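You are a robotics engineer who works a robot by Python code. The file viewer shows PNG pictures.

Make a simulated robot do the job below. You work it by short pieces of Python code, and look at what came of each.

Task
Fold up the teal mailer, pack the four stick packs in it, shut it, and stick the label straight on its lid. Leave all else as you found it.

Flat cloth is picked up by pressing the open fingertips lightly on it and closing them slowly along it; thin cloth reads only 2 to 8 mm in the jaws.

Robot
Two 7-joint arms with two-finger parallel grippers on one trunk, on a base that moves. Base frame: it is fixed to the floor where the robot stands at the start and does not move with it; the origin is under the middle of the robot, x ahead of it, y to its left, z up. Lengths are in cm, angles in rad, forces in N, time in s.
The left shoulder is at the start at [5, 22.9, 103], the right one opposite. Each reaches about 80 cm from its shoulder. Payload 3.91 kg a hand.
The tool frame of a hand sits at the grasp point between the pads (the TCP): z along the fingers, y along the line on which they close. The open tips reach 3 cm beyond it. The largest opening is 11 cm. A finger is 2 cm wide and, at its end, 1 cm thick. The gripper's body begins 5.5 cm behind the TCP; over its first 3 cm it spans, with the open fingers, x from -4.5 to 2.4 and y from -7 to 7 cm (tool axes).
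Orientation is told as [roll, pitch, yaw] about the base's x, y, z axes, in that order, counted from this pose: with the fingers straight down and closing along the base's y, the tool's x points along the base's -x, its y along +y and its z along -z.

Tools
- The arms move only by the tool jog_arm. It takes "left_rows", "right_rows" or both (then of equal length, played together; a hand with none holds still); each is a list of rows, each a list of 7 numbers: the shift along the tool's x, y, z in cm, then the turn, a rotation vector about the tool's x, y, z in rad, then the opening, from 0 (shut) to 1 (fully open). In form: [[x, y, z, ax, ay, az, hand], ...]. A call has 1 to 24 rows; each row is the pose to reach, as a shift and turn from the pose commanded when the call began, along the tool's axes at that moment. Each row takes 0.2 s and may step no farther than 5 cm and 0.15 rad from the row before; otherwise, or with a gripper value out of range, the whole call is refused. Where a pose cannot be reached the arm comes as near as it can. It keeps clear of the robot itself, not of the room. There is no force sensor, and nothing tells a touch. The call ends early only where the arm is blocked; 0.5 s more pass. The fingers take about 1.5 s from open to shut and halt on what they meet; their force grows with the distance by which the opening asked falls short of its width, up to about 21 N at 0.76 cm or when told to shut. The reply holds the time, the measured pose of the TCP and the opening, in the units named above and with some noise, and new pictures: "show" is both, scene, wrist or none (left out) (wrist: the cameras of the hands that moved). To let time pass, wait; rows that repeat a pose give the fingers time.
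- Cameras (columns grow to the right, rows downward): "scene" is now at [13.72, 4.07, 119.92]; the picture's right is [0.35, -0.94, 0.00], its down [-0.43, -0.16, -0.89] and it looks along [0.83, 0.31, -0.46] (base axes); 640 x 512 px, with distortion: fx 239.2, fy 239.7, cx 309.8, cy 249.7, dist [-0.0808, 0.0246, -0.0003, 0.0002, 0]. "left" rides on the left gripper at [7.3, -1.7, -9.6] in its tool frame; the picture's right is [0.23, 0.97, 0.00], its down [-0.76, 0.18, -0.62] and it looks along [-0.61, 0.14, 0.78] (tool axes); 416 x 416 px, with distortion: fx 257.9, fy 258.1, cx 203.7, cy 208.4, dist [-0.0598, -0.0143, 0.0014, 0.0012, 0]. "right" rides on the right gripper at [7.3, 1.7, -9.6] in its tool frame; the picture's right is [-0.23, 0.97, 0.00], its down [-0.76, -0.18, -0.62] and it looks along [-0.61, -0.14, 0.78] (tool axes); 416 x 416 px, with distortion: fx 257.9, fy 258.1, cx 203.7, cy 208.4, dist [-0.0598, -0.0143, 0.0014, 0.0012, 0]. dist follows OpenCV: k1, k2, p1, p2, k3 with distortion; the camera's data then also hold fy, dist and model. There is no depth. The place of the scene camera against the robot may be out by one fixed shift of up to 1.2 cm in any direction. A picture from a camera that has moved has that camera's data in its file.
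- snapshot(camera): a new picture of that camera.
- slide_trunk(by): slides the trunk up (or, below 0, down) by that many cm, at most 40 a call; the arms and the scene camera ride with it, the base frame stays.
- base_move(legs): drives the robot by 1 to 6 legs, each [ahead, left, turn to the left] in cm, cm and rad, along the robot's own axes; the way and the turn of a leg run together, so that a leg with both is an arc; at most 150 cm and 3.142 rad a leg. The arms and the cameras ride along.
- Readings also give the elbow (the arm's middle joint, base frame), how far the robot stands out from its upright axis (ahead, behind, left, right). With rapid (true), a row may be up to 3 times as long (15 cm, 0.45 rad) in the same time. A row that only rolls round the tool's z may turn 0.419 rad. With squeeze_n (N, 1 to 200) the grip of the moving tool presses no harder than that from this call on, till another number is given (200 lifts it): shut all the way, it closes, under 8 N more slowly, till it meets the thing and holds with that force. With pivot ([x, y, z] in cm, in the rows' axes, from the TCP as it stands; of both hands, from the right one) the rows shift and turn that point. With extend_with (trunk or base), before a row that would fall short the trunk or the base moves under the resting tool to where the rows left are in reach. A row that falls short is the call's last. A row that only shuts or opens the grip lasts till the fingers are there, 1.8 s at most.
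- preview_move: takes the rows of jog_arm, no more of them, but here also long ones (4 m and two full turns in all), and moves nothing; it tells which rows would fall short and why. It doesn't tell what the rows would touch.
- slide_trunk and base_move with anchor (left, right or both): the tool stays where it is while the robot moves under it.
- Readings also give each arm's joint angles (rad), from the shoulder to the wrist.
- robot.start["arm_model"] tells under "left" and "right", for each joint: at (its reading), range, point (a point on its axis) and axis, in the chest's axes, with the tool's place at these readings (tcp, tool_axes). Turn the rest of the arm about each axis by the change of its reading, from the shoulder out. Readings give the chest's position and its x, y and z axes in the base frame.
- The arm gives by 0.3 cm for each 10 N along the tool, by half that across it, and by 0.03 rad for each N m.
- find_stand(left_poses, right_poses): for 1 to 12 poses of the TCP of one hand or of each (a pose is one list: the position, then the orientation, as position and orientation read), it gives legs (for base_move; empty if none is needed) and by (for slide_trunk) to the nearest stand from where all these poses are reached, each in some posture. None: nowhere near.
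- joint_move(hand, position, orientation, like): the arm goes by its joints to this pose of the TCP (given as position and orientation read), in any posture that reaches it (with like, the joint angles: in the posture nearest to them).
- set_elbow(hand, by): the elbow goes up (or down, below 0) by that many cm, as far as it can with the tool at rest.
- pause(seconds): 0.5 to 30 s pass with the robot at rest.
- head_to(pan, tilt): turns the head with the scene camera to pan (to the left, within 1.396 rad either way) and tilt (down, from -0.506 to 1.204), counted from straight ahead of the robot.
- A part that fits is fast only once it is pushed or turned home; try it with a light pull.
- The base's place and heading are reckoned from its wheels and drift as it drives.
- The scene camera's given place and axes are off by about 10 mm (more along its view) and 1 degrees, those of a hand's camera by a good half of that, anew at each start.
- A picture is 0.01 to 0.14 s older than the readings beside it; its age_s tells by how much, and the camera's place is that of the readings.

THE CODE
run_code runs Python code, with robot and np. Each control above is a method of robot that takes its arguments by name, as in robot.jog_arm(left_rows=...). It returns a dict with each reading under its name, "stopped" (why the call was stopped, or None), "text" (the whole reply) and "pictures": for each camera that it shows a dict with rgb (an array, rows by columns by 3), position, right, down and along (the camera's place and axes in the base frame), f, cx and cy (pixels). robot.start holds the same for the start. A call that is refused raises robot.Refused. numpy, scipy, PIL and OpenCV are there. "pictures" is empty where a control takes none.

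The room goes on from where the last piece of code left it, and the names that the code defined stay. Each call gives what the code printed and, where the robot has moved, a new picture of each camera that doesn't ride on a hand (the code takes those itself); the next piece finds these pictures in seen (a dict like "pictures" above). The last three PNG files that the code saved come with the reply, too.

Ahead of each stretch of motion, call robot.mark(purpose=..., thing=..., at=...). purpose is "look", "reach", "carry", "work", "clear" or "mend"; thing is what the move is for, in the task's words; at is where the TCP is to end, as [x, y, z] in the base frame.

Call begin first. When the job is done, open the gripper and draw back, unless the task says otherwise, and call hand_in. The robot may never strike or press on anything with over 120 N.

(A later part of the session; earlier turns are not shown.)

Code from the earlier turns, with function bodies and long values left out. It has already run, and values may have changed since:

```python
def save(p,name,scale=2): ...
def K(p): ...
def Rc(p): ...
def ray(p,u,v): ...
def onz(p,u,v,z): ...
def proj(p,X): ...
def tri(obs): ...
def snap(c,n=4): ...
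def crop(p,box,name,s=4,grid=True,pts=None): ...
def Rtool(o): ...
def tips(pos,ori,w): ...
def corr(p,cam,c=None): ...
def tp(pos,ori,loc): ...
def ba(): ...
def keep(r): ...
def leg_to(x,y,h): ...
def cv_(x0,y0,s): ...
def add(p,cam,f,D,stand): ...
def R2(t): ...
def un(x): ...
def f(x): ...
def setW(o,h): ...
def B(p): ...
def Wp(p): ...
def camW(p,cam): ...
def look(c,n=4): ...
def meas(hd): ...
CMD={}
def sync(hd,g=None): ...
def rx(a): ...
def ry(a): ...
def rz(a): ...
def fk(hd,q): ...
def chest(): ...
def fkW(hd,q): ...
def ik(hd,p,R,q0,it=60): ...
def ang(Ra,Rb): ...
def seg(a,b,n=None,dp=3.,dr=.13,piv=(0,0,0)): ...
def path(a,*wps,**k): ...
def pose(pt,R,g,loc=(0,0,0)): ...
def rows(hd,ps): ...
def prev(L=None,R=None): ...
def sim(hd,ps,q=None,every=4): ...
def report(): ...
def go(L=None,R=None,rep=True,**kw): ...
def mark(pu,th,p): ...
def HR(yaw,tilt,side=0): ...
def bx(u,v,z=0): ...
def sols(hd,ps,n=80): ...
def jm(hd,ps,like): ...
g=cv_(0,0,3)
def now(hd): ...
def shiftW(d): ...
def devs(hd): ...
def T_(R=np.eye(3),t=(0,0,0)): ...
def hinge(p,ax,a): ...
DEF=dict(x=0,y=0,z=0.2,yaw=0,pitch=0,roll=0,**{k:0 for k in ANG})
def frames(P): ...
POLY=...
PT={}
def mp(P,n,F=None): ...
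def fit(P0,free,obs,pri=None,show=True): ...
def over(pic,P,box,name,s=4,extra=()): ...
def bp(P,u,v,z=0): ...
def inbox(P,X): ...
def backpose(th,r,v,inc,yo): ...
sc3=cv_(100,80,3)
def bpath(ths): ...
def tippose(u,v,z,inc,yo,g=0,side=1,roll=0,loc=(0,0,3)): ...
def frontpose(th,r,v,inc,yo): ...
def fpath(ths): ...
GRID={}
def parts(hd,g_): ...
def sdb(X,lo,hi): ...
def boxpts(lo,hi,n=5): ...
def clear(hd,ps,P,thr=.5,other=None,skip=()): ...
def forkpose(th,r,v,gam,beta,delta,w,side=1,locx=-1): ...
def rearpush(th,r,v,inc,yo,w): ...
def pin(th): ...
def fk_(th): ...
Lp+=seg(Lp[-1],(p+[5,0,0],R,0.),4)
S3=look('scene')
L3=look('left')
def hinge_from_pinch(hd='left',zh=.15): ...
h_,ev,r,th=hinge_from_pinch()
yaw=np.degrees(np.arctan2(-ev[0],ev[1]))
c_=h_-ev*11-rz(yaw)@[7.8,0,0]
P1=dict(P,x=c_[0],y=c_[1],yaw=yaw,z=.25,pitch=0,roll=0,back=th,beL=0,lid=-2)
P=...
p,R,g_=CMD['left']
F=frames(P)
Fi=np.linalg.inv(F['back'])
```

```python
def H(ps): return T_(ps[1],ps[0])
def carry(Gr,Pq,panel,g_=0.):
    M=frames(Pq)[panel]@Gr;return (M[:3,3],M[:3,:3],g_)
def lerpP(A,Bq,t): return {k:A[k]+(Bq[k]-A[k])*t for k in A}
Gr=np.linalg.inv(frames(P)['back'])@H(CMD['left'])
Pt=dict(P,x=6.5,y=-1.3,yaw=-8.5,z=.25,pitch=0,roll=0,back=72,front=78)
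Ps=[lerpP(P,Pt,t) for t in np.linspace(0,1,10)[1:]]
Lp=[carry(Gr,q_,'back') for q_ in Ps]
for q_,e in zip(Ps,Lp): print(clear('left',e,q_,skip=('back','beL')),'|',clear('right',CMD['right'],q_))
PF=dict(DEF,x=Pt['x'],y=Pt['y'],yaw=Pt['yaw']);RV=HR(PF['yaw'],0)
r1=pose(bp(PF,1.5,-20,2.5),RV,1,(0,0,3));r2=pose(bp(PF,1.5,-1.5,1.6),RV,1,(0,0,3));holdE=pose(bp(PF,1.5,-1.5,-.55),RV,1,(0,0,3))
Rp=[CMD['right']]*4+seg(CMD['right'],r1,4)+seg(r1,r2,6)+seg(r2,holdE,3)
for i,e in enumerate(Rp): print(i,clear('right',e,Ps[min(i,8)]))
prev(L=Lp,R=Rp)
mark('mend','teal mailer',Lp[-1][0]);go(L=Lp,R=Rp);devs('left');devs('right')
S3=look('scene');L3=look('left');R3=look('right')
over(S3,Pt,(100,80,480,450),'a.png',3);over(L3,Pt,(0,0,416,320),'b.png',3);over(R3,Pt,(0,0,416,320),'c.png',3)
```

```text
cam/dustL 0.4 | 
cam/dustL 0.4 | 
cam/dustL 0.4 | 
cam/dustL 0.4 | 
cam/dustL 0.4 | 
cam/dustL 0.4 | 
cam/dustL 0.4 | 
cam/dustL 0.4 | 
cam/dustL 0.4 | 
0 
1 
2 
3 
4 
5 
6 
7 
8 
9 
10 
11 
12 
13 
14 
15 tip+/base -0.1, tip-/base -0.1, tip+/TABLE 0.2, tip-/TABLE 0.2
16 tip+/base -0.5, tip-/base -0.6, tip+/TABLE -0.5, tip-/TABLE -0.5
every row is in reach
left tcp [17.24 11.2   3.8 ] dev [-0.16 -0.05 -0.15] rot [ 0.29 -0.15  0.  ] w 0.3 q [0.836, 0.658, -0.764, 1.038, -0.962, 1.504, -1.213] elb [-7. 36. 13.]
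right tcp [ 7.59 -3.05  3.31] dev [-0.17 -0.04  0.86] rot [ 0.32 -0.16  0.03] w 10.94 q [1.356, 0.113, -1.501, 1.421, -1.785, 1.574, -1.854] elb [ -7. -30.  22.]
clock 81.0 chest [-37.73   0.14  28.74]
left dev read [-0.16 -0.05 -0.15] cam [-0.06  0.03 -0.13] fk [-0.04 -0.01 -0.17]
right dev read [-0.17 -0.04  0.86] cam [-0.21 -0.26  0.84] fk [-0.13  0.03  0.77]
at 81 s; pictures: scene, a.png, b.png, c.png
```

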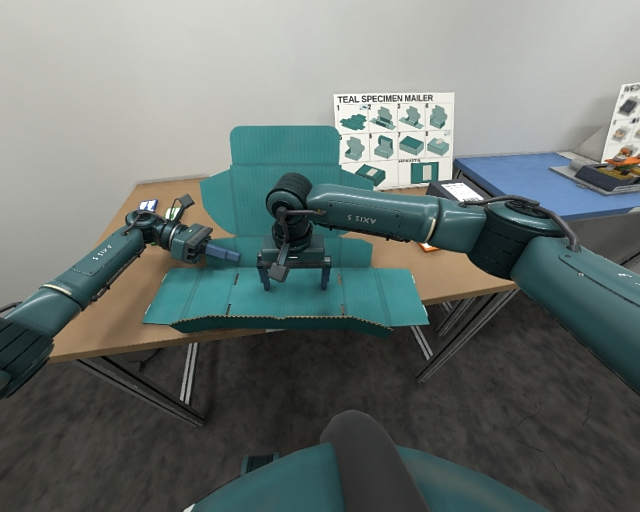

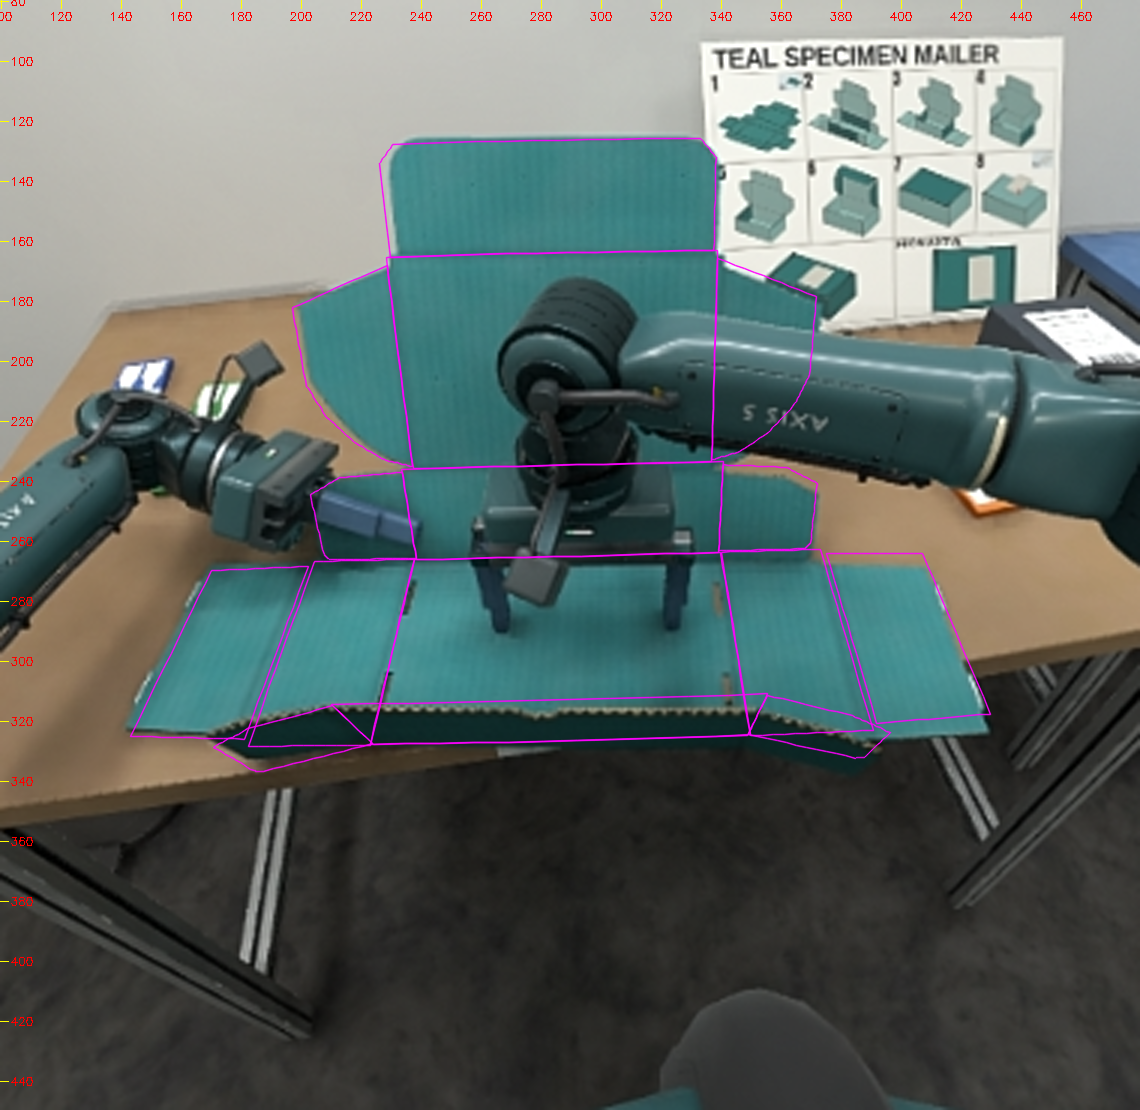

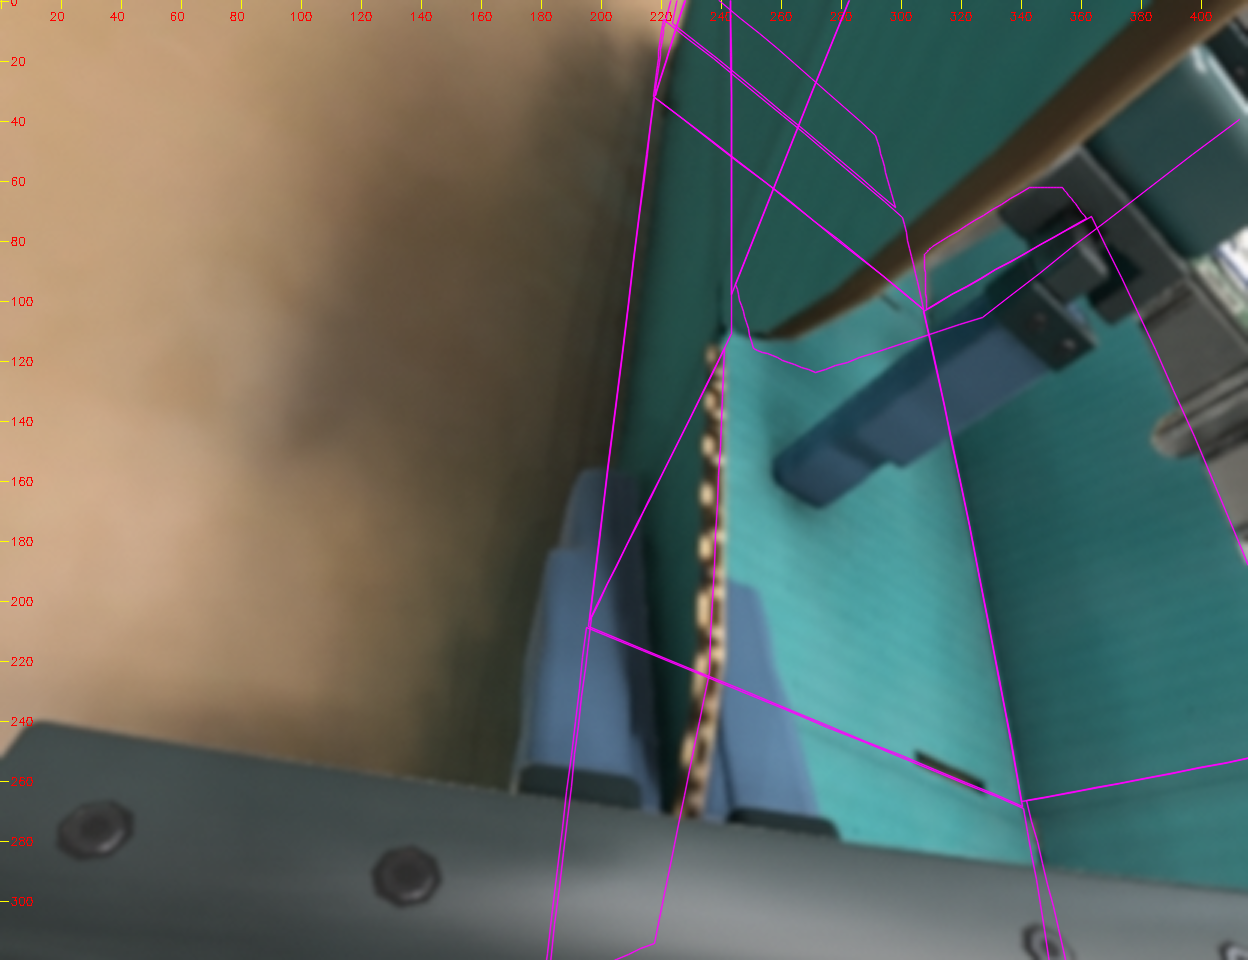

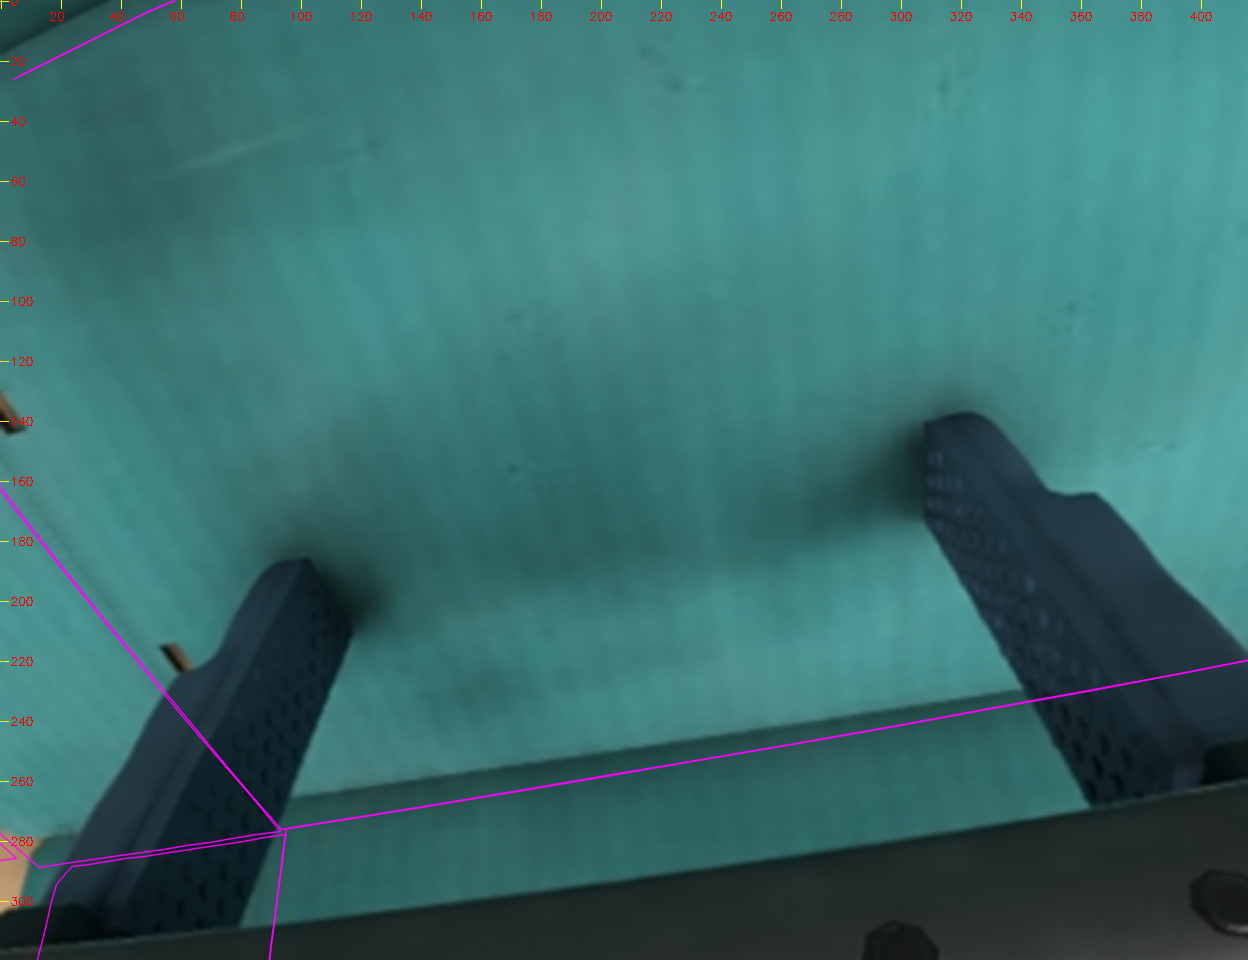

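```python
P=fit(Pt,['x','y','yaw','back','lid','front'],[(S3,sc3,dict(wfL=(127,731),wbL=(202,566),wfR=(989,733),wbR=(920,566),sbL=(408,596),sbR=(718,598),lfL=(393,257),lfR=(721,253),dfL=(298,309),dfR=(818,300),lhL=(412,466),fwL=(346,708),fwR=(775,710))),
 (L3,g,dict(lhL=(722,305),sfL=(950,772)))])
PF=dict(DEF,x=P['x'],y=P['y'],yaw=P['yaw'])
def earpose(al,rho,z,uc,w,inc,yo,side=1,front=False):
    # pusher finger's contact point on the ear at angle al; ear crease at (uc, 11.8) on height z
    a=np.radians(al);sg=-1 if front else 1       # sg=+1: back ear, pusher moves toward -u first
    du=-sg*(rho*np.sin(a)-.3*np.cos(a));dv=rho*np.cos(a)+.3*np.sin(a)
    ys=sg*side                                   # tool-y side of the pusher
    off=np.interp(al,[60,120],[.85,.05])
    return tippose(uc+du,11.8+dv,z,inc,yo,g=w/11,side=side,loc=(0,ys*(w/2+off),3))
als=[-12,5,22,40,58,76,94,112,128,142,155,166]
def earpath(wall0,side=1,front=False,z=5.3,inc=6,wall1=89,als=als,rho=(4.6,3.8)):
    out=[];Ps=[]
    for al in als:
        th=np.interp(al,[125,166],[wall0,wall1]);uc=(7.8+z/np.tan(np.radians(th)))*(-1 if front else 1)
        r_=np.interp(al,[0,100],rho);w=np.interp(al,[0,40,100],[2.5,4,6.5]) if al<=100 else min(6.5,r_*np.sin(np.radians(al))+np.interp(al,[100,140,166],[2.6,1.2,.45]))
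        out.append(earpose(al,r_,z,uc,w,inc,0,side,front));S='L' if side>0 else 'R'
        Ps.append(dict(P,**{('front' if front else 'back'):th,('fe' if front else 'be')+S:max(al,0)}))
    return out,Ps
EP,Ps=earpath(66)
for al,e,q_ in zip(als,EP,Ps): print(al,inbox(PF,e[0]),round(e[2]*11,1),clear('left',e,q_,other=CMD['right']))
p,R,_=CMD['left']
o1=(p,R,2.2/11);o2=(p-R[:,2]*5+[0,0,0],R,2.2/11);o3=tippose(11.2,20.3,5.5,12,0,g=2.3/11);o4=tippose(14,19.8,5.3,7,0,g=2.5/11)
Lp=seg(CMD['left'],o1,1)+path(o1,o2,o3,o4,dp=2.6)
for e in Lp+seg(o4,EP[0],2): print(clear('left',e,dict(P,back=68)))
prev(L=Lp+EP)
```

```text
{'x': '6.14±0.10', 'y': '-0.97±0.08', 'yaw': '-9.98±0.24', 'back': '70.20±0.94', 'lid': '-3.60±2.02', 'front': '76.82±1.20'}
res [-0.2  0.3  3.4  0.5  0.2 -1.   2.  -0.5  0.5  0.8  0.3 -0.2 -0.1  0.7 -1.   1.  -0.  -0.9  0.1  0.6 -0.1  0.9 -8.3  0.3 -4.8 -0.5  0.1 -0.8 -0.2
  0. ]
-12 [13.51 19.22  5.41] 2.5 tip+/beL 0.5, fing+/beL 0.4
5 [12.25 19.35  5.41] 2.7 tip+/beL -0.2, fing+/beL 0.1
22 [11.29 19.    5.41] 3.3 tip+/beL -0.1, fing+/beL 0.3
40 [10.49 18.26  5.41] 4.0 tip+/beL 0.1
58 [10.04 17.23  5.41] 4.8 tip+/beL 0.0
76 [ 9.75 16.04  5.41] 5.5 tip+/beL 0.0
94 [ 9.82 14.81  5.41] 6.3 tip+/beL 0.0
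112 [ 9.53 13.64  5.41] 5.7 tip+/beL -0.1
128 [ 9.15 12.68  5.41] 4.6 tip+/beL -0.1
142 [ 8.38 11.97  5.41] 3.5 tip-/back 0.5, fing-/back 0.5, tip+/beL -0.1
155 [ 7.83 11.47  5.41] 2.4 tip-/back 0.2, fing-/back 0.2, tip+/beL 0.0, fing-/beL 0.4
166 [ 7.42 11.17  5.41] 1.4 tip-/back -0.0, fing-/back -0.0, tip+/beL 0.1, tip-/beL 0.4, fing-/beL 0.2
body/beL 0.1, fing-/beL 0.4
fing-/beL 0.4
tip-/beL 0.4, fing-/beL 0.4

tip+/beL 0.5
tip+/beL 0.3





left hand would fall short: row 9 (row 9: joint 4 at its end (1 is at the shoulder); short by 0.9 cm and 0.017 rad; another posture of the arm reaches the last pose; with extend_with the robot looks for a place from which the rows are in reach)
at 81 s; pictures: scene
```

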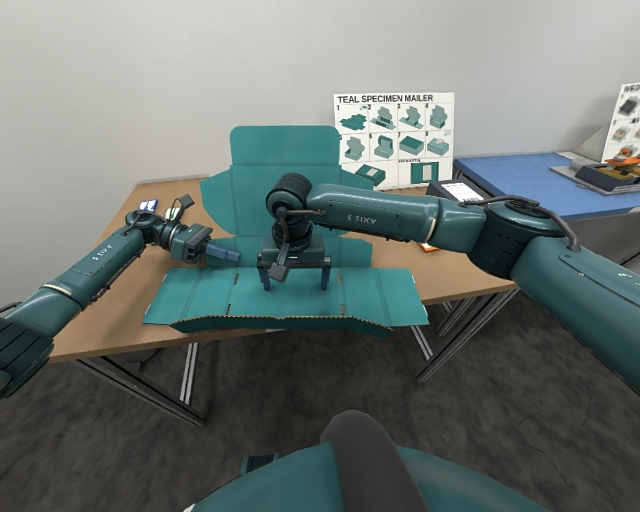

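```python
def earpath(wall0,side=1,front=False,z=5.3,inc=6,wall1=89,als=als,rho=(4.6,3.8),yo0=0):
    out=[];Ps=[]
    for al in als:
        th=np.interp(al,[125,166],[wall0,wall1]);uc=(7.8+z/np.tan(np.radians(th)))*(-1 if front else 1)
        r_=np.interp(al,[0,100],rho);w=np.interp(al,[0,40,100],[.8,3,6.5]) if al<=100 else min(6.5,r_*np.sin(np.radians(al))+np.interp(al,[100,140,166],[2.6,1.2,.45]))
        out.append(earpose(al,r_,z,uc,w,inc,np.interp(al,[0,90],[yo0,0]),side,front));S='L' if side>0 else 'R'
        Ps.append(dict(P,**{('front' if front else 'back'):th,('fe' if front else 'be')+S:max(al,0)}))
    return out,Ps
EP,Ps=earpath(66,yo0=9,als=[-16]+als[1:])
o3=tippose(11.2,20.3,5.5,13,4,g=1.6/11);o4=tippose(13.4,19.9,5.3,9,9,g=.8/11)
Lp=seg(CMD['left'],o1,1)+path(o1,o2,o3,o4,EP[0],dp=2.6)
for e in Lp: print(clear('left',e,dict(P,back=66)))
prev(L=Lp+EP[1:])
```

```text
body/beL 0.1, tip-/beL 0.5, fing-/beL 0.2
tip-/beL 0.3, fing-/beL 0.2
tip-/beL 0.2, fing-/beL 0.2
tip-/beL 0.5
tip+/beL 0.5
tip+/beL 0.2



fing+/beL 0.2
every row is in reach
at 81 s; pictures: scene
```

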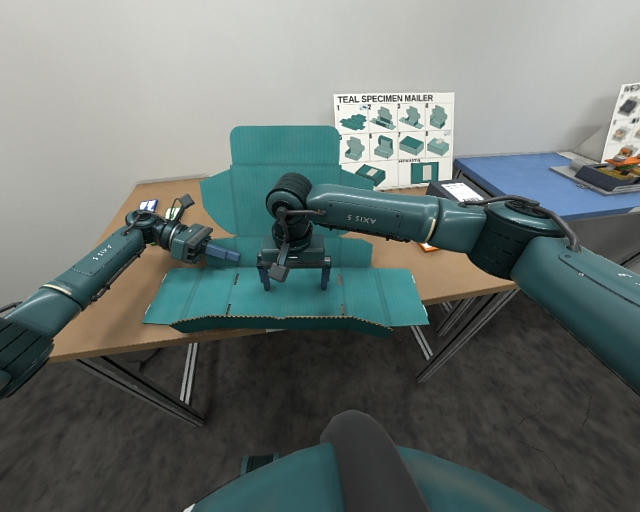

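```python
Lp=seg(CMD['left'],o1,1)+path(o1,o2,o3,dp=2.6)
mark('clear','teal mailer back wall',Lp[-1][0]);go(L=Lp,rep=False)
S3=look('scene');L3=look('left')
P1=dict(P,back=64,lid=-3)
over(S3,P1,(100,80,480,450),'a.png',3);over(L3,P1,(0,0,416,320),'b.png',3)
```

```text
at 83 s; pictures: scene, a.png, b.png
```

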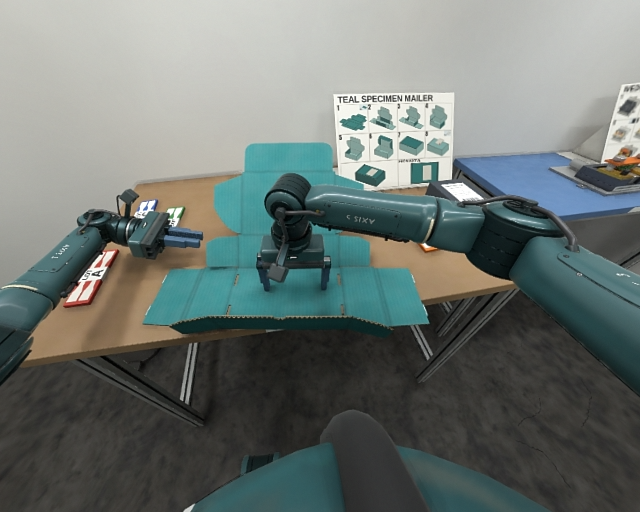

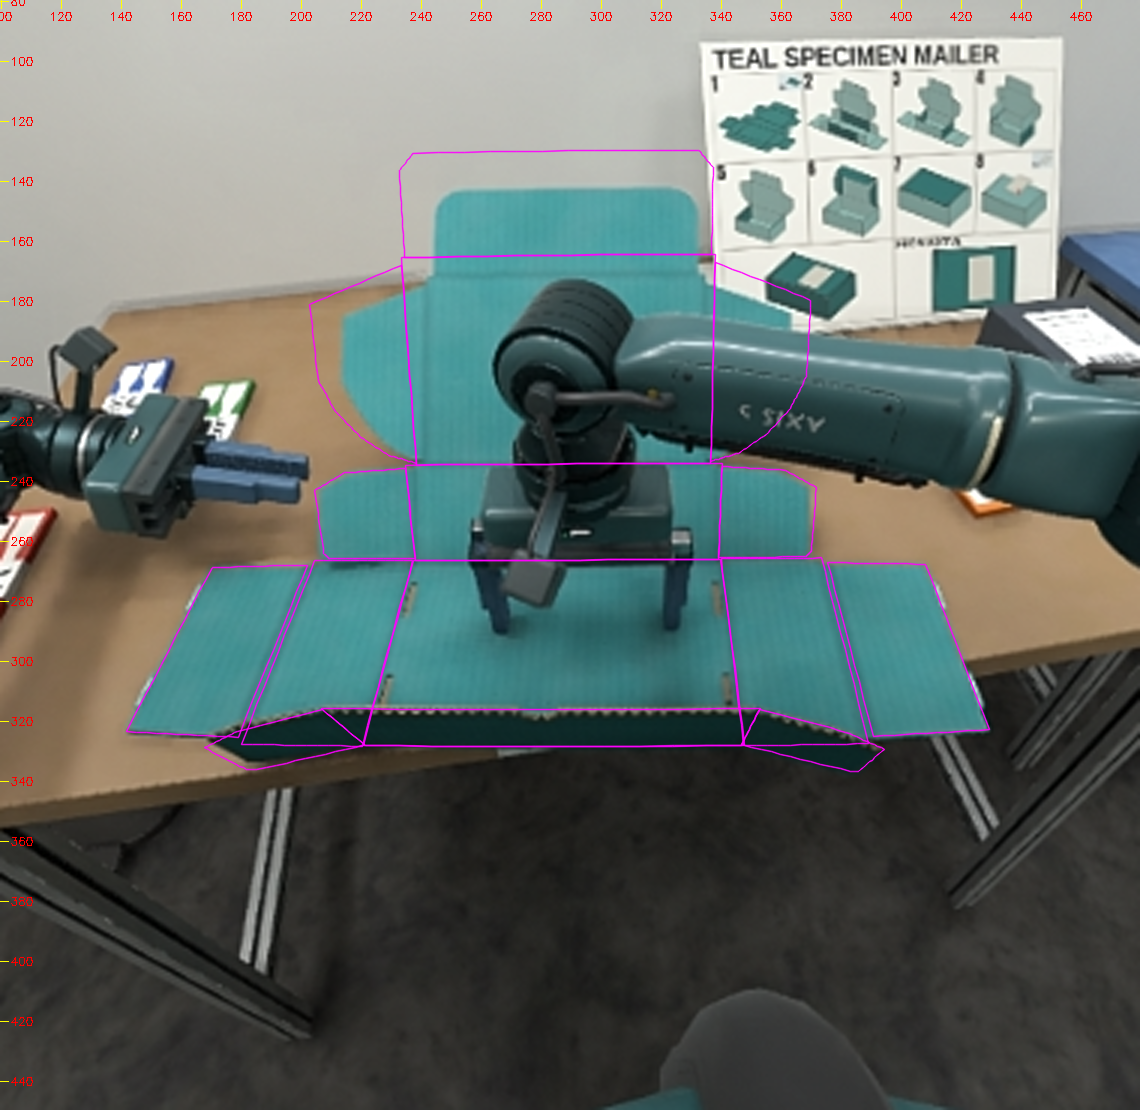

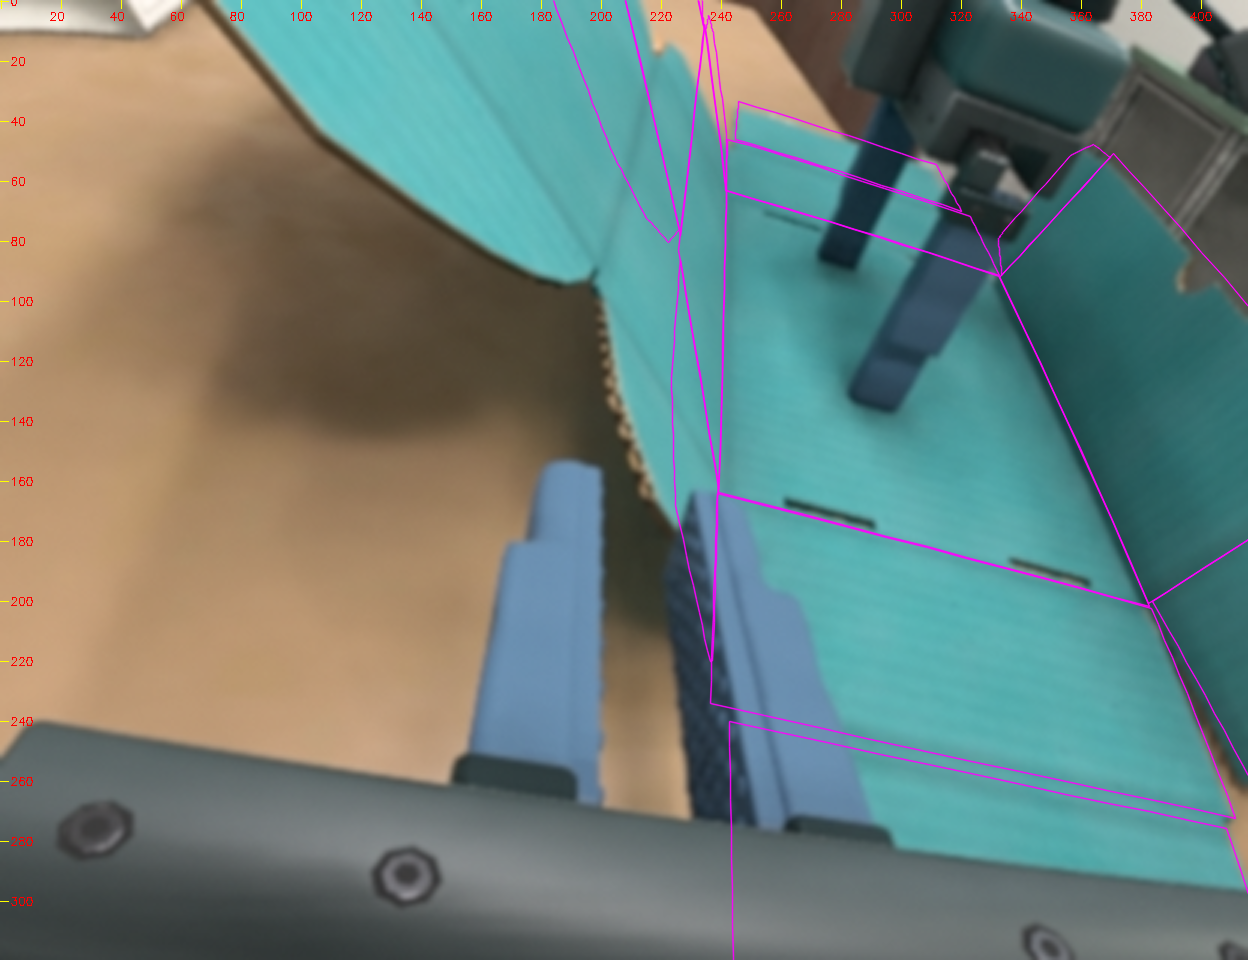

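```python
P=fit(dict(P,back=47,lid=-1),['back','lid','beL'],[(S3,sc3,dict(lfL=(430,277),lfR=(702,274),dfL=(343,317),bAL=(322,492))),(L3,g,dict(lhL=(596,272),bBL=(650,492)))],pri=dict(beL=5))
def mind(hd,ps,Pq,panels,pn):
    p,R,g_=ps;F=frames(Pq);pr=parts(hd,g_)
    return min(sdb(((GRID[k]@F[k].T)[:,:3]-p)@R,*pr[n]).min()-.15 for k in panels for n in pn)
def earplan(side,front,als,ths,rs,rhos,incs,yos,clr,wfree,Pq=None):
    Pq=Pq or P;hd='left' if side>0 else 'right';S='L' if side>0 else 'R';wall='front' if front else 'back';ear=('fe' if front else 'be')+S
    sg=-1 if front else 1;ys=sg*side;out=[];Ps=[]
    for al,th,r,rho,inc,yo,c_,wf in zip(als,ths,rs,rhos,incs,yos,clr,wfree):
        q_=dict(Pq,**{wall:th,ear:al});M=frames(q_)[ear];X=(M@[sg*(7.8+r),side*(11.8+rho),-.27,1])[:3];N=M[:3,2]
        R=HR(side*(90+yo)+Pq['yaw'],-(90-inc));cen=X-N*(abs(N@R[:,0])*.9+abs(N@R[:,1])*.45)
        mk=lambda w:pose(cen,R,w/11,(0,ys*(w/2+.5),3))
        w=wf
        if c_ is not None:
            w=10.5;pn=['tip-','fing-'] if ys>0 else['tip+','fing+'];pan=[wall]+([] if front else['lid','dust'+S])
            while w>.5 and mind(hd,mk(w-.1),q_,pan,pn)>c_: w-=.1
            if wf: w=min(w,wf)
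        out.append(mk(w));Ps.append(q_)
    return out,Ps
als=np.array([-14,5,24,43,62,80,97,113,128,141,153,164]);I=lambda xs,ys:np.interp(als,xs,ys)
th0=P['back']
EP,Ps=earplan(1,False,als,I([100,164],[th0,89]),I([0,60,164],[4.6,4.4,5.2]),I([0,100],[4.6,3.8]),I([0,60,110],[18,11,6]),I([0,90],[6,0]),[None]*5+[1.0,.6,.2,.1,0,0,0],[.8,1.5,3.2,5.2,7]+[0]*7)
for al,e,q_ in zip(als,EP,Ps): print(al,round(q_['back']),inbox(PF,e[0]),round(e[2]*11,1),clear('left',e,dict(q_,beL=max(al,0)),other=CMD['right']))
o4=tippose(13.6,20,3.0,18,6,g=.8/11)
Lp=path(CMD['left'],o4,EP[0],dp=2.)
for e in Lp: print(clear('left',e,P))
prev(L=Lp+EP[1:])
```

```text
{'back': '47.13±1.35', 'lid': '-4.15±2.47', 'beL': '7.09±6.80'}
res [ -0.2   0.3   0.6   0.5  -0.3  -0.4  -0.7  -1.6   0.3  -1.1  -7.8 -16.7]
-14 47 [13.09 18.94  2.9 ] 0.8 tip+/beL 0.2, fing+/beL -0.3
5 47 [12.45 19.42  3.77] 1.5 tip+/beL -0.3, fing+/beL -0.2
24 47 [12.24 19.37  4.62] 3.2 tip+/beL 0.1, fing+/beL 0.2
43 47 [12.23 18.75  5.42] 5.2 tip+/beL 0.2
62 47 [12.35 17.57  6.04] 7.0 tip+/beL 0.1
80 47 [12.78 16.07  6.44] 8.4 tip+/beL 0.1
97 47 [12.62 14.66  6.48] 7.9 tip+/beL 0.1
113 56 [10.81 13.78  6.42] 5.7 tip+/beL 0.1, tip-/dustL 0.4, fing-/dustL 0.3
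128 65 [ 9.34 12.98  6.26] 4.2 tip-/back 0.3, tip-/lid 0.2, tip+/beL 0.1, tip-/dustL 0.2, fing-/dustL 0.2
141 74 [ 8.44 12.3   6.01] 3.2 tip-/back 0.1, fing-/back 0.2, tip-/lid 0.4, tip+/beL 0.1, tip-/beL 0.2, fing-/beL 0.3
153 82 [ 7.87 11.73  5.77] 2.4 tip-/back 0.1, fing-/back 0.1, tip+/beL 0.1, tip-/beL 0.5, fing-/beL 0.3
164 89 [ 7.46 11.33  5.59] 1.6 tip-/back 0.1, fing-/back 0.1, tip+/beL 0.1, fing-/beL 0.3



fing+/beL 0.4
every row is in reach
at 83 s; pictures: scene
```

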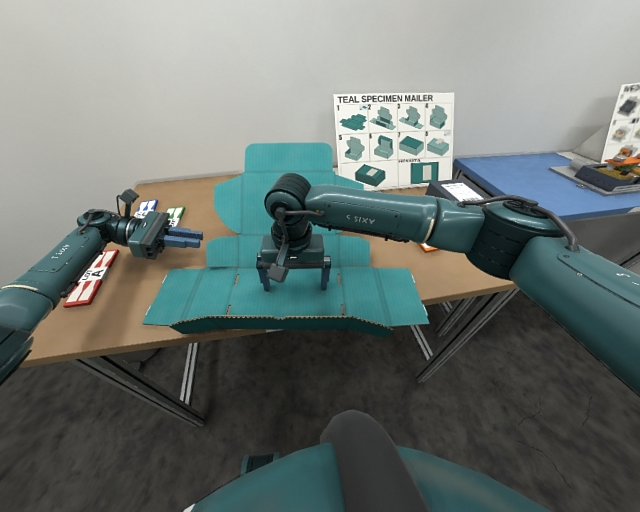

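```python
def dens(a,L,dw=1.1,dp=2.5,dr=.13):
    out=[]
    for b in L:
        n=int(max(1,np.ceil(max(abs(b[2]-a[2])*11/dw,np.linalg.norm(b[0]-a[0])/dp,ang(a[1],b[1])/dr)-1e-6)));out+=seg(a,b,n);a=b
    return out
Lp=dens(CMD['left'],[o4]+EP[:8],dp=2.)
mark('work','teal mailer rear left ear',Lp[-1][0]);go(L=Lp,rep=False);devs('left')
S3=look('scene');L3=look('left')
over(S3,Ps[7],(100,80,480,450),'a.png',3);over(L3,Ps[7],(0,0,416,320),'b.png',3)
```

```text
left dev read [-0.03 -0.19  0.16] cam [-0.2  -0.32  0.03] fk [ 0.02 -0.12  0.23]
at 88 s; pictures: scene, a.png, b.png
```

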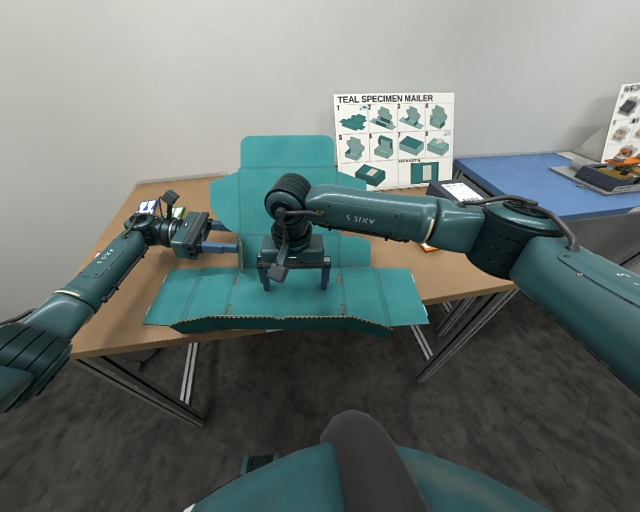

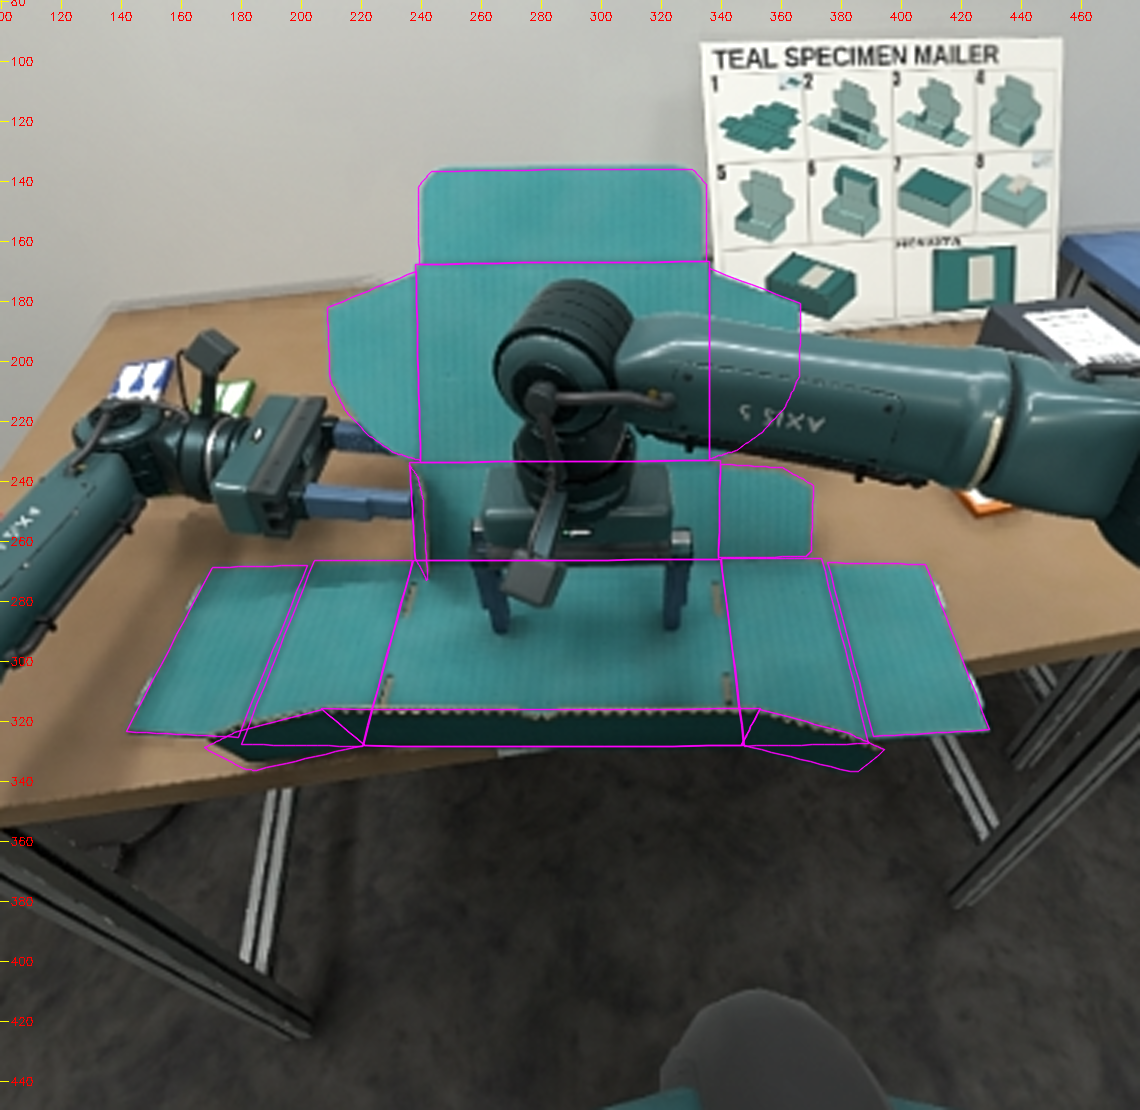

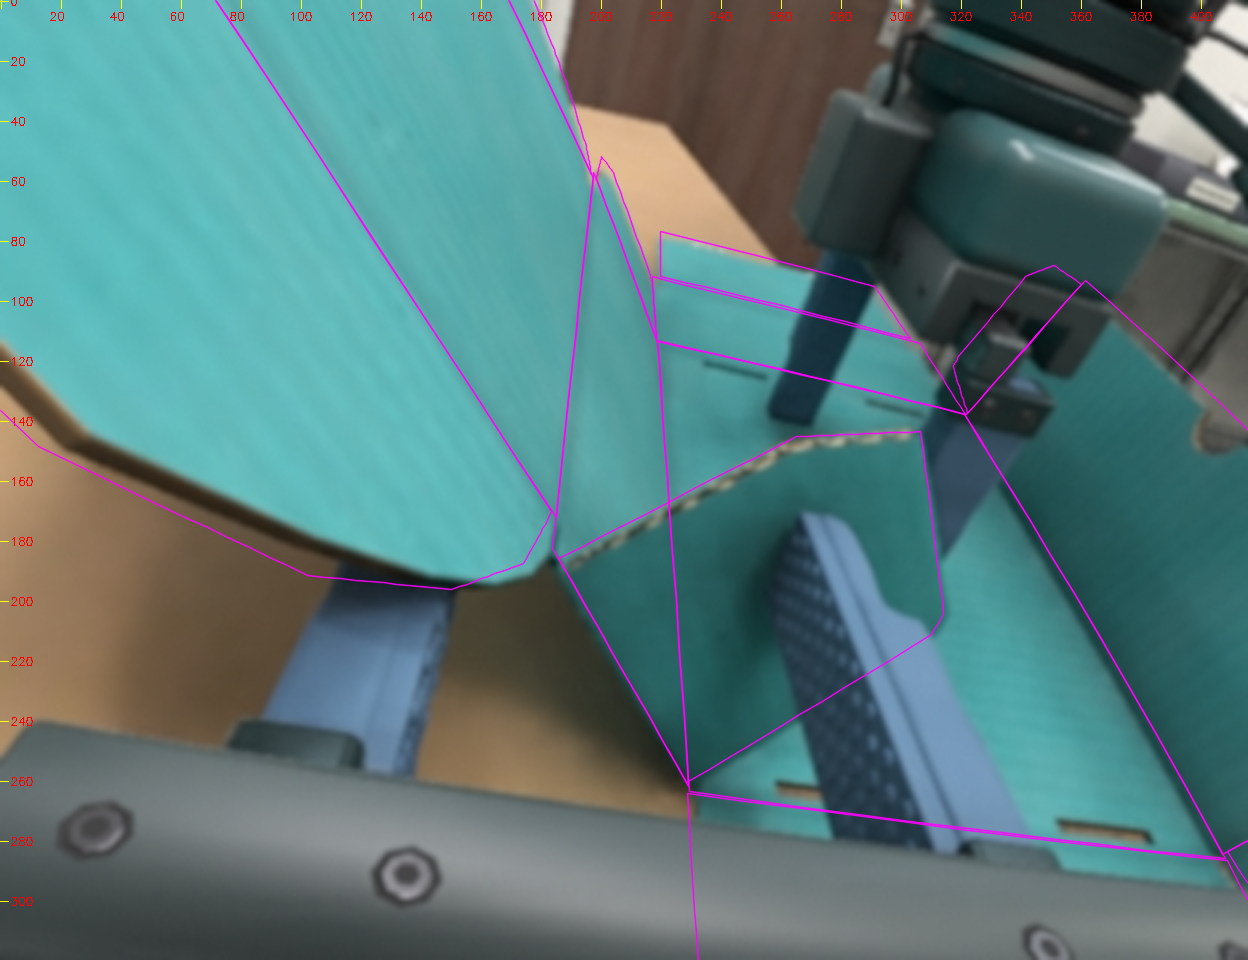

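```python
fin=tippose(8.0-.3,8.35,5.3,6,0,g=0)
Lp=dens(CMD['left'],EP[8:],dw=.8)+seg(EP[-1],fin,3)
mark('work','teal mailer rear left ear',Lp[-1][0]);go(L=Lp);devs('left')
S3=look('scene');L3=look('left')
P1=dict(P,back=89,beL=165,lid=-2)
over(S3,P1,(100,80,480,450),'a.png',3);over(L3,P1,(0,0,416,320),'b.png',3)
```

```text
left tcp [15.6   8.76  5.97] dev [-0.08 -0.1   0.36] rot [ 0.11 -0.08 -0.84] w 0.77 q [0.665, 0.637, -0.602, 1.183, -0.85, 1.398, -1.566] elb [-9. 36. 10.]
right tcp [ 7.67 -3.06  3.24] dev [-0.09 -0.05  0.79] rot [-0.07 -0.1   0.02] w 10.97 q [1.356, 0.108, -1.506, 1.414, -1.789, 1.578, -1.855] elb [ -7. -29.  22.]
clock 89.7 chest [-37.76   0.12  28.83]
left dev read [-0.08 -0.1   0.36] cam [-0.15 -0.07  0.35] fk [-0.06 -0.04  0.38]
at 90 s; pictures: scene, a.png, b.png
```

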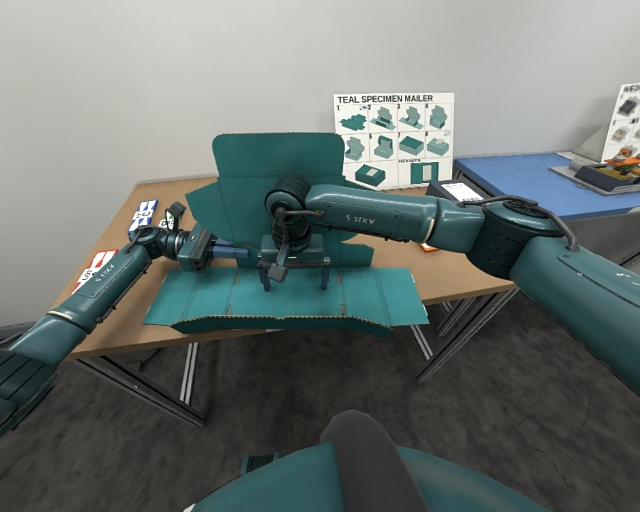

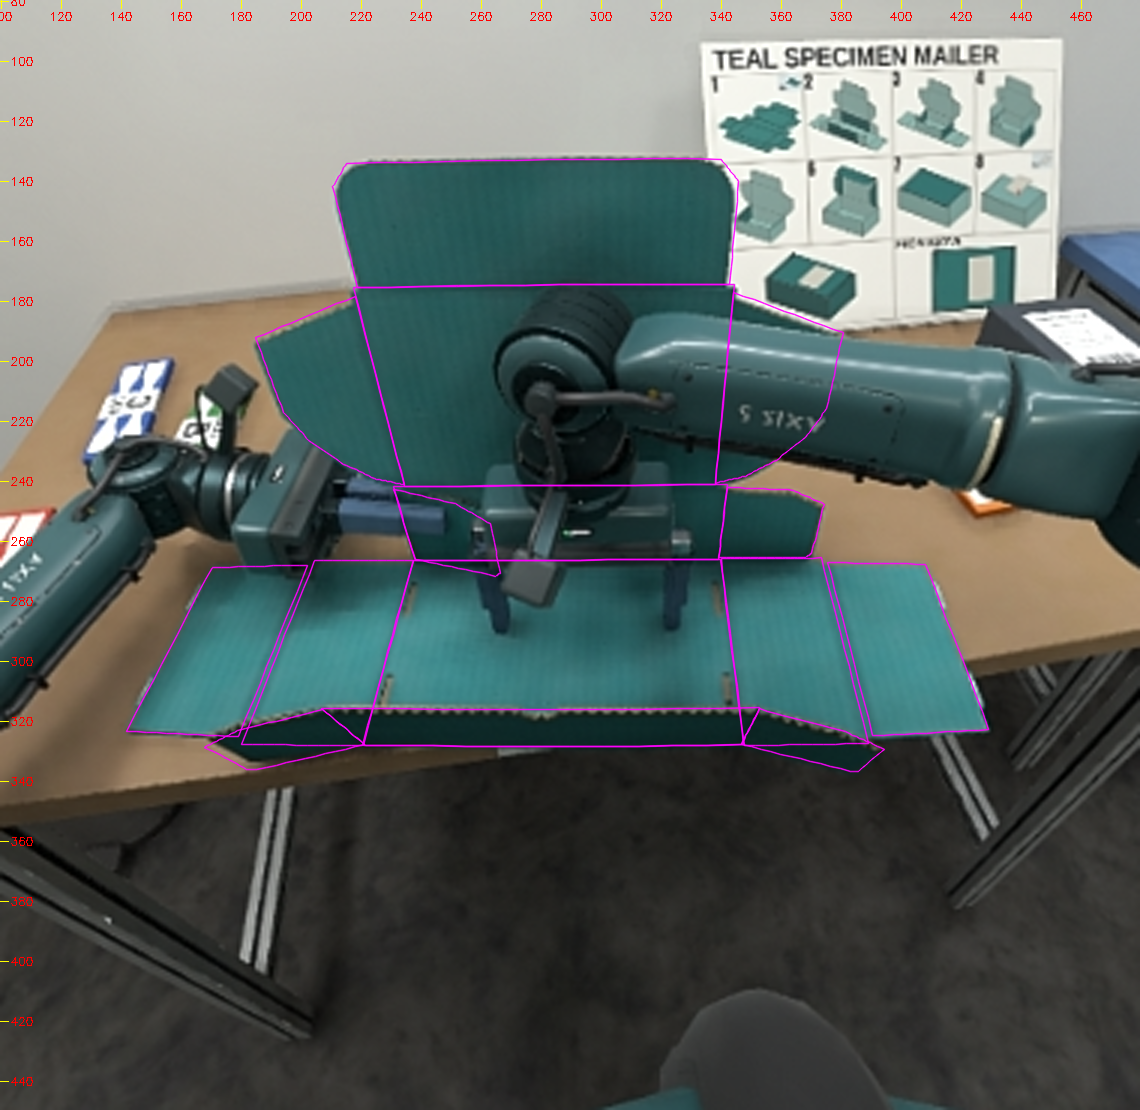

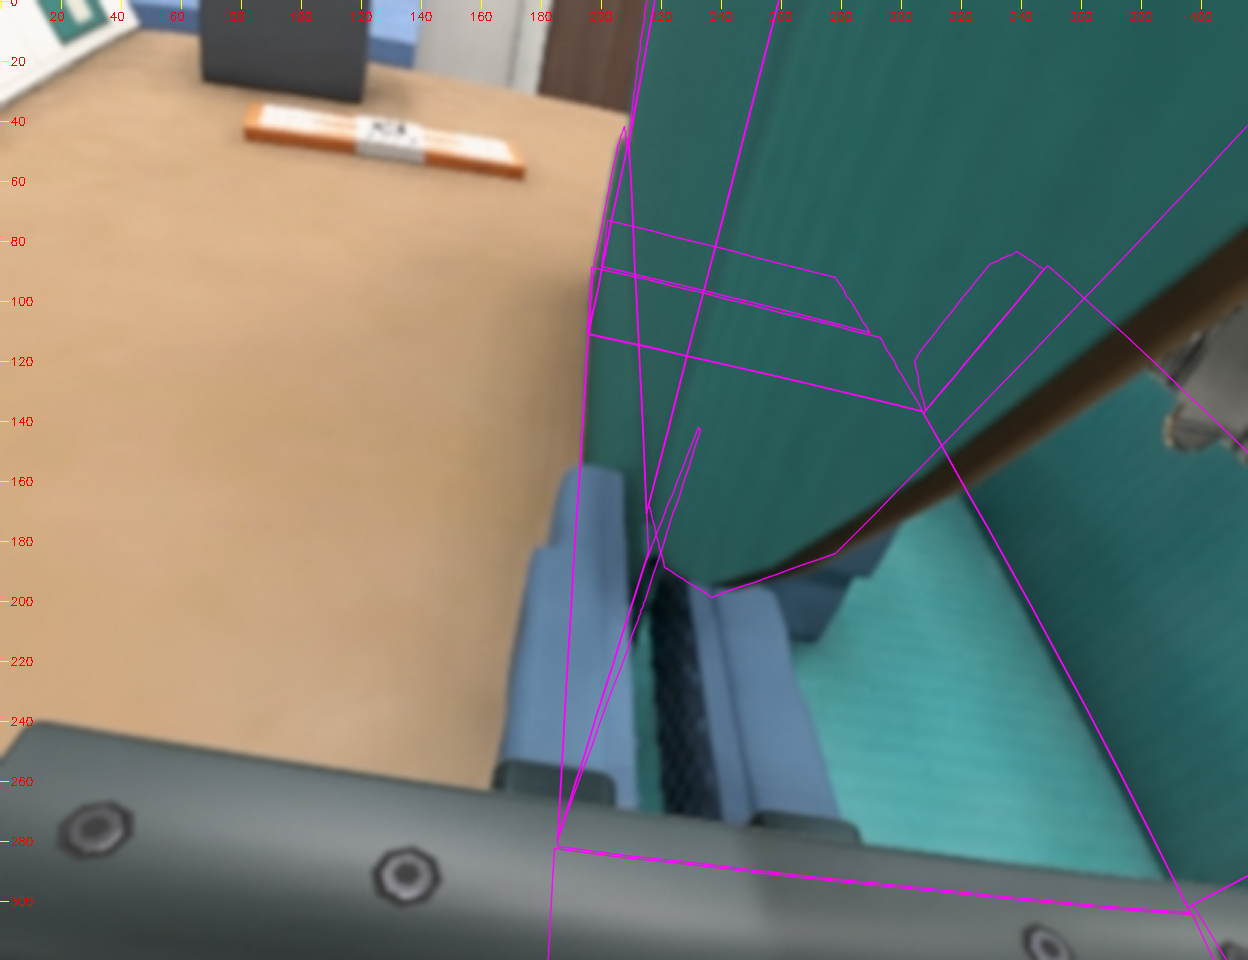

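```python
P=dict(P1); 
print(P);print(PF)
print(POLY); print(list(PT.keys()))
S0=look('scene');Lp=look('left');Rp=look('right')
over(S0,P,(100,80,480,450),'s.png',3)
over(Lp,P,(0,0,416,416),'l.png',2)
over(Rp,P,(0,0,416,416),'r.png',2)
```

```text
{'x': np.float64(6.138520316667782), 'y': np.float64(-0.9670588331835421), 'z': 0.25, 'yaw': np.float64(-9.979786283388929), 'pitch': 0, 'roll': 0, 'front': np.float64(76.82498999441653), 'back': 89, 'lid': -2, 'tuck': 0, 'feL': -14, 'feR': -15, 'beL': 165, 'beR': 0, 'rootL': 0, 'rootR': 0, 't1L': 0, 't1R': 0, 't2L': 0, 't2R': 0, 'dustL': 0, 'dustR': 0}
{'x': np.float64(6.138520316667782), 'y': np.float64(-0.9670588331835421), 'z': 0.2, 'yaw': np.float64(-9.979786283388929), 'pitch': 0, 'roll': 0, 'front': 0, 'back': 0, 'lid': 0, 'tuck': 0, 'feL': 0, 'feR': 0, 'beL': 0, 'beR': 0, 'rootL': 0, 'rootR': 0, 't1L': 0, 't1R': 0, 't2L': 0, 't2R': 0, 'dustL': 0, 'dustR': 0}
{'base': [(-7.8, -11.95), (-7.8, 11.95), (7.8, 11.95), (7.8, -11.95)], 'front': [(-7.8, -11.8), (-15.41, -11.8), (-15.41, 11.8), (-7.8, 11.8)], 'back': [(7.8, -11.8), (15.45, -11.8), (15.45, 11.8), (7.8, 11.8)], 'lid': [(15.45, -10.95), (30.2, -10.95), (30.2, 10.95), (15.45, 10.95)], 'tuck': [(30.2, -10.7), (35.9, -10.7), (37, -9.7), (37, 9.7), (35.9, 10.7), (30.2, 10.7)], 'feL': [(-7.95, 11.8), (-7.95, 18.6), (-8.4, 19), (-13.58, 19), (-14.9, 16.53), (-15.2, 11.8)], 'beL': [(7.95, 11.8), (7.95, 18.6), (8.4, 19), (13.55, 19), (14.9, 16.53), (15.2, 11.8)], 'rootL': [(-7.85, 12), (-7.85, 19.86), (7.85, 19.86), (7.85, 12)], 't2L': [(-7.35, 20.25), (-7.1, 27.93), (7.1, 27.93), (7.35, 20.25)], 'dustL': [(15.6, 10.95), (16.2, 13), (17.6, 15), (19.5, 16.7), (21.78, 17.75), (27.16, 17.8), (29.7, 10.95)], 'feR': [(-7.95, -11.8), (-7.95, -18.6), (-8.4, -19), (-13.58, -19), (-14.9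, -16.53), (-15.2, -11.8)], 'beR': [(7.95, -11.8), (7.95, -18.6), (8.4, -19), (13.55, -19), (14.9, -16.53), (15.2, -11.8)], 'rootR': [(-7.85, -12), (-7.85, -19.86), (7.85, -19.86), (7.85, -12)], 't2R': [(-7.35, -20.25), (-7.1, -27.93), (7.1, -27.93), (7.35, -20.25)], 'dustR': [(15.6, -10.95), (16.2, -13), (17.6, -15), (19.5, -16.7), (21.78, -17.75), (27.16, -17.8), (29.7, -10.95)]}
['cfL', 'cbL', 'sfL', 'sbL', 'wfL', 'wbL', 'fwL', 'eAL', 'eBL', 'fe0L', 'stpL', 'stbL', 'lhL', 'bwL', 'lfL', 'dwL', 'dfL', 'beL', 'bAL', 'bBL', 'tkL', 'tabfL', 'tabbL', 'cfR', 'cbR', 'sfR', 'sbR', 'wfR', 'wbR', 'fwR', 'eAR', 'eBR', 'fe0R', 'stpR', 'stbR', 'lhR', 'bwR', 'lfR', 'dwR', 'dfR', 'beR', 'bAR', 'bBR', 'tkR', 'tabfR', 'tabbR', 'notch']
at 90 s; pictures: s.png, l.png, r.png
```

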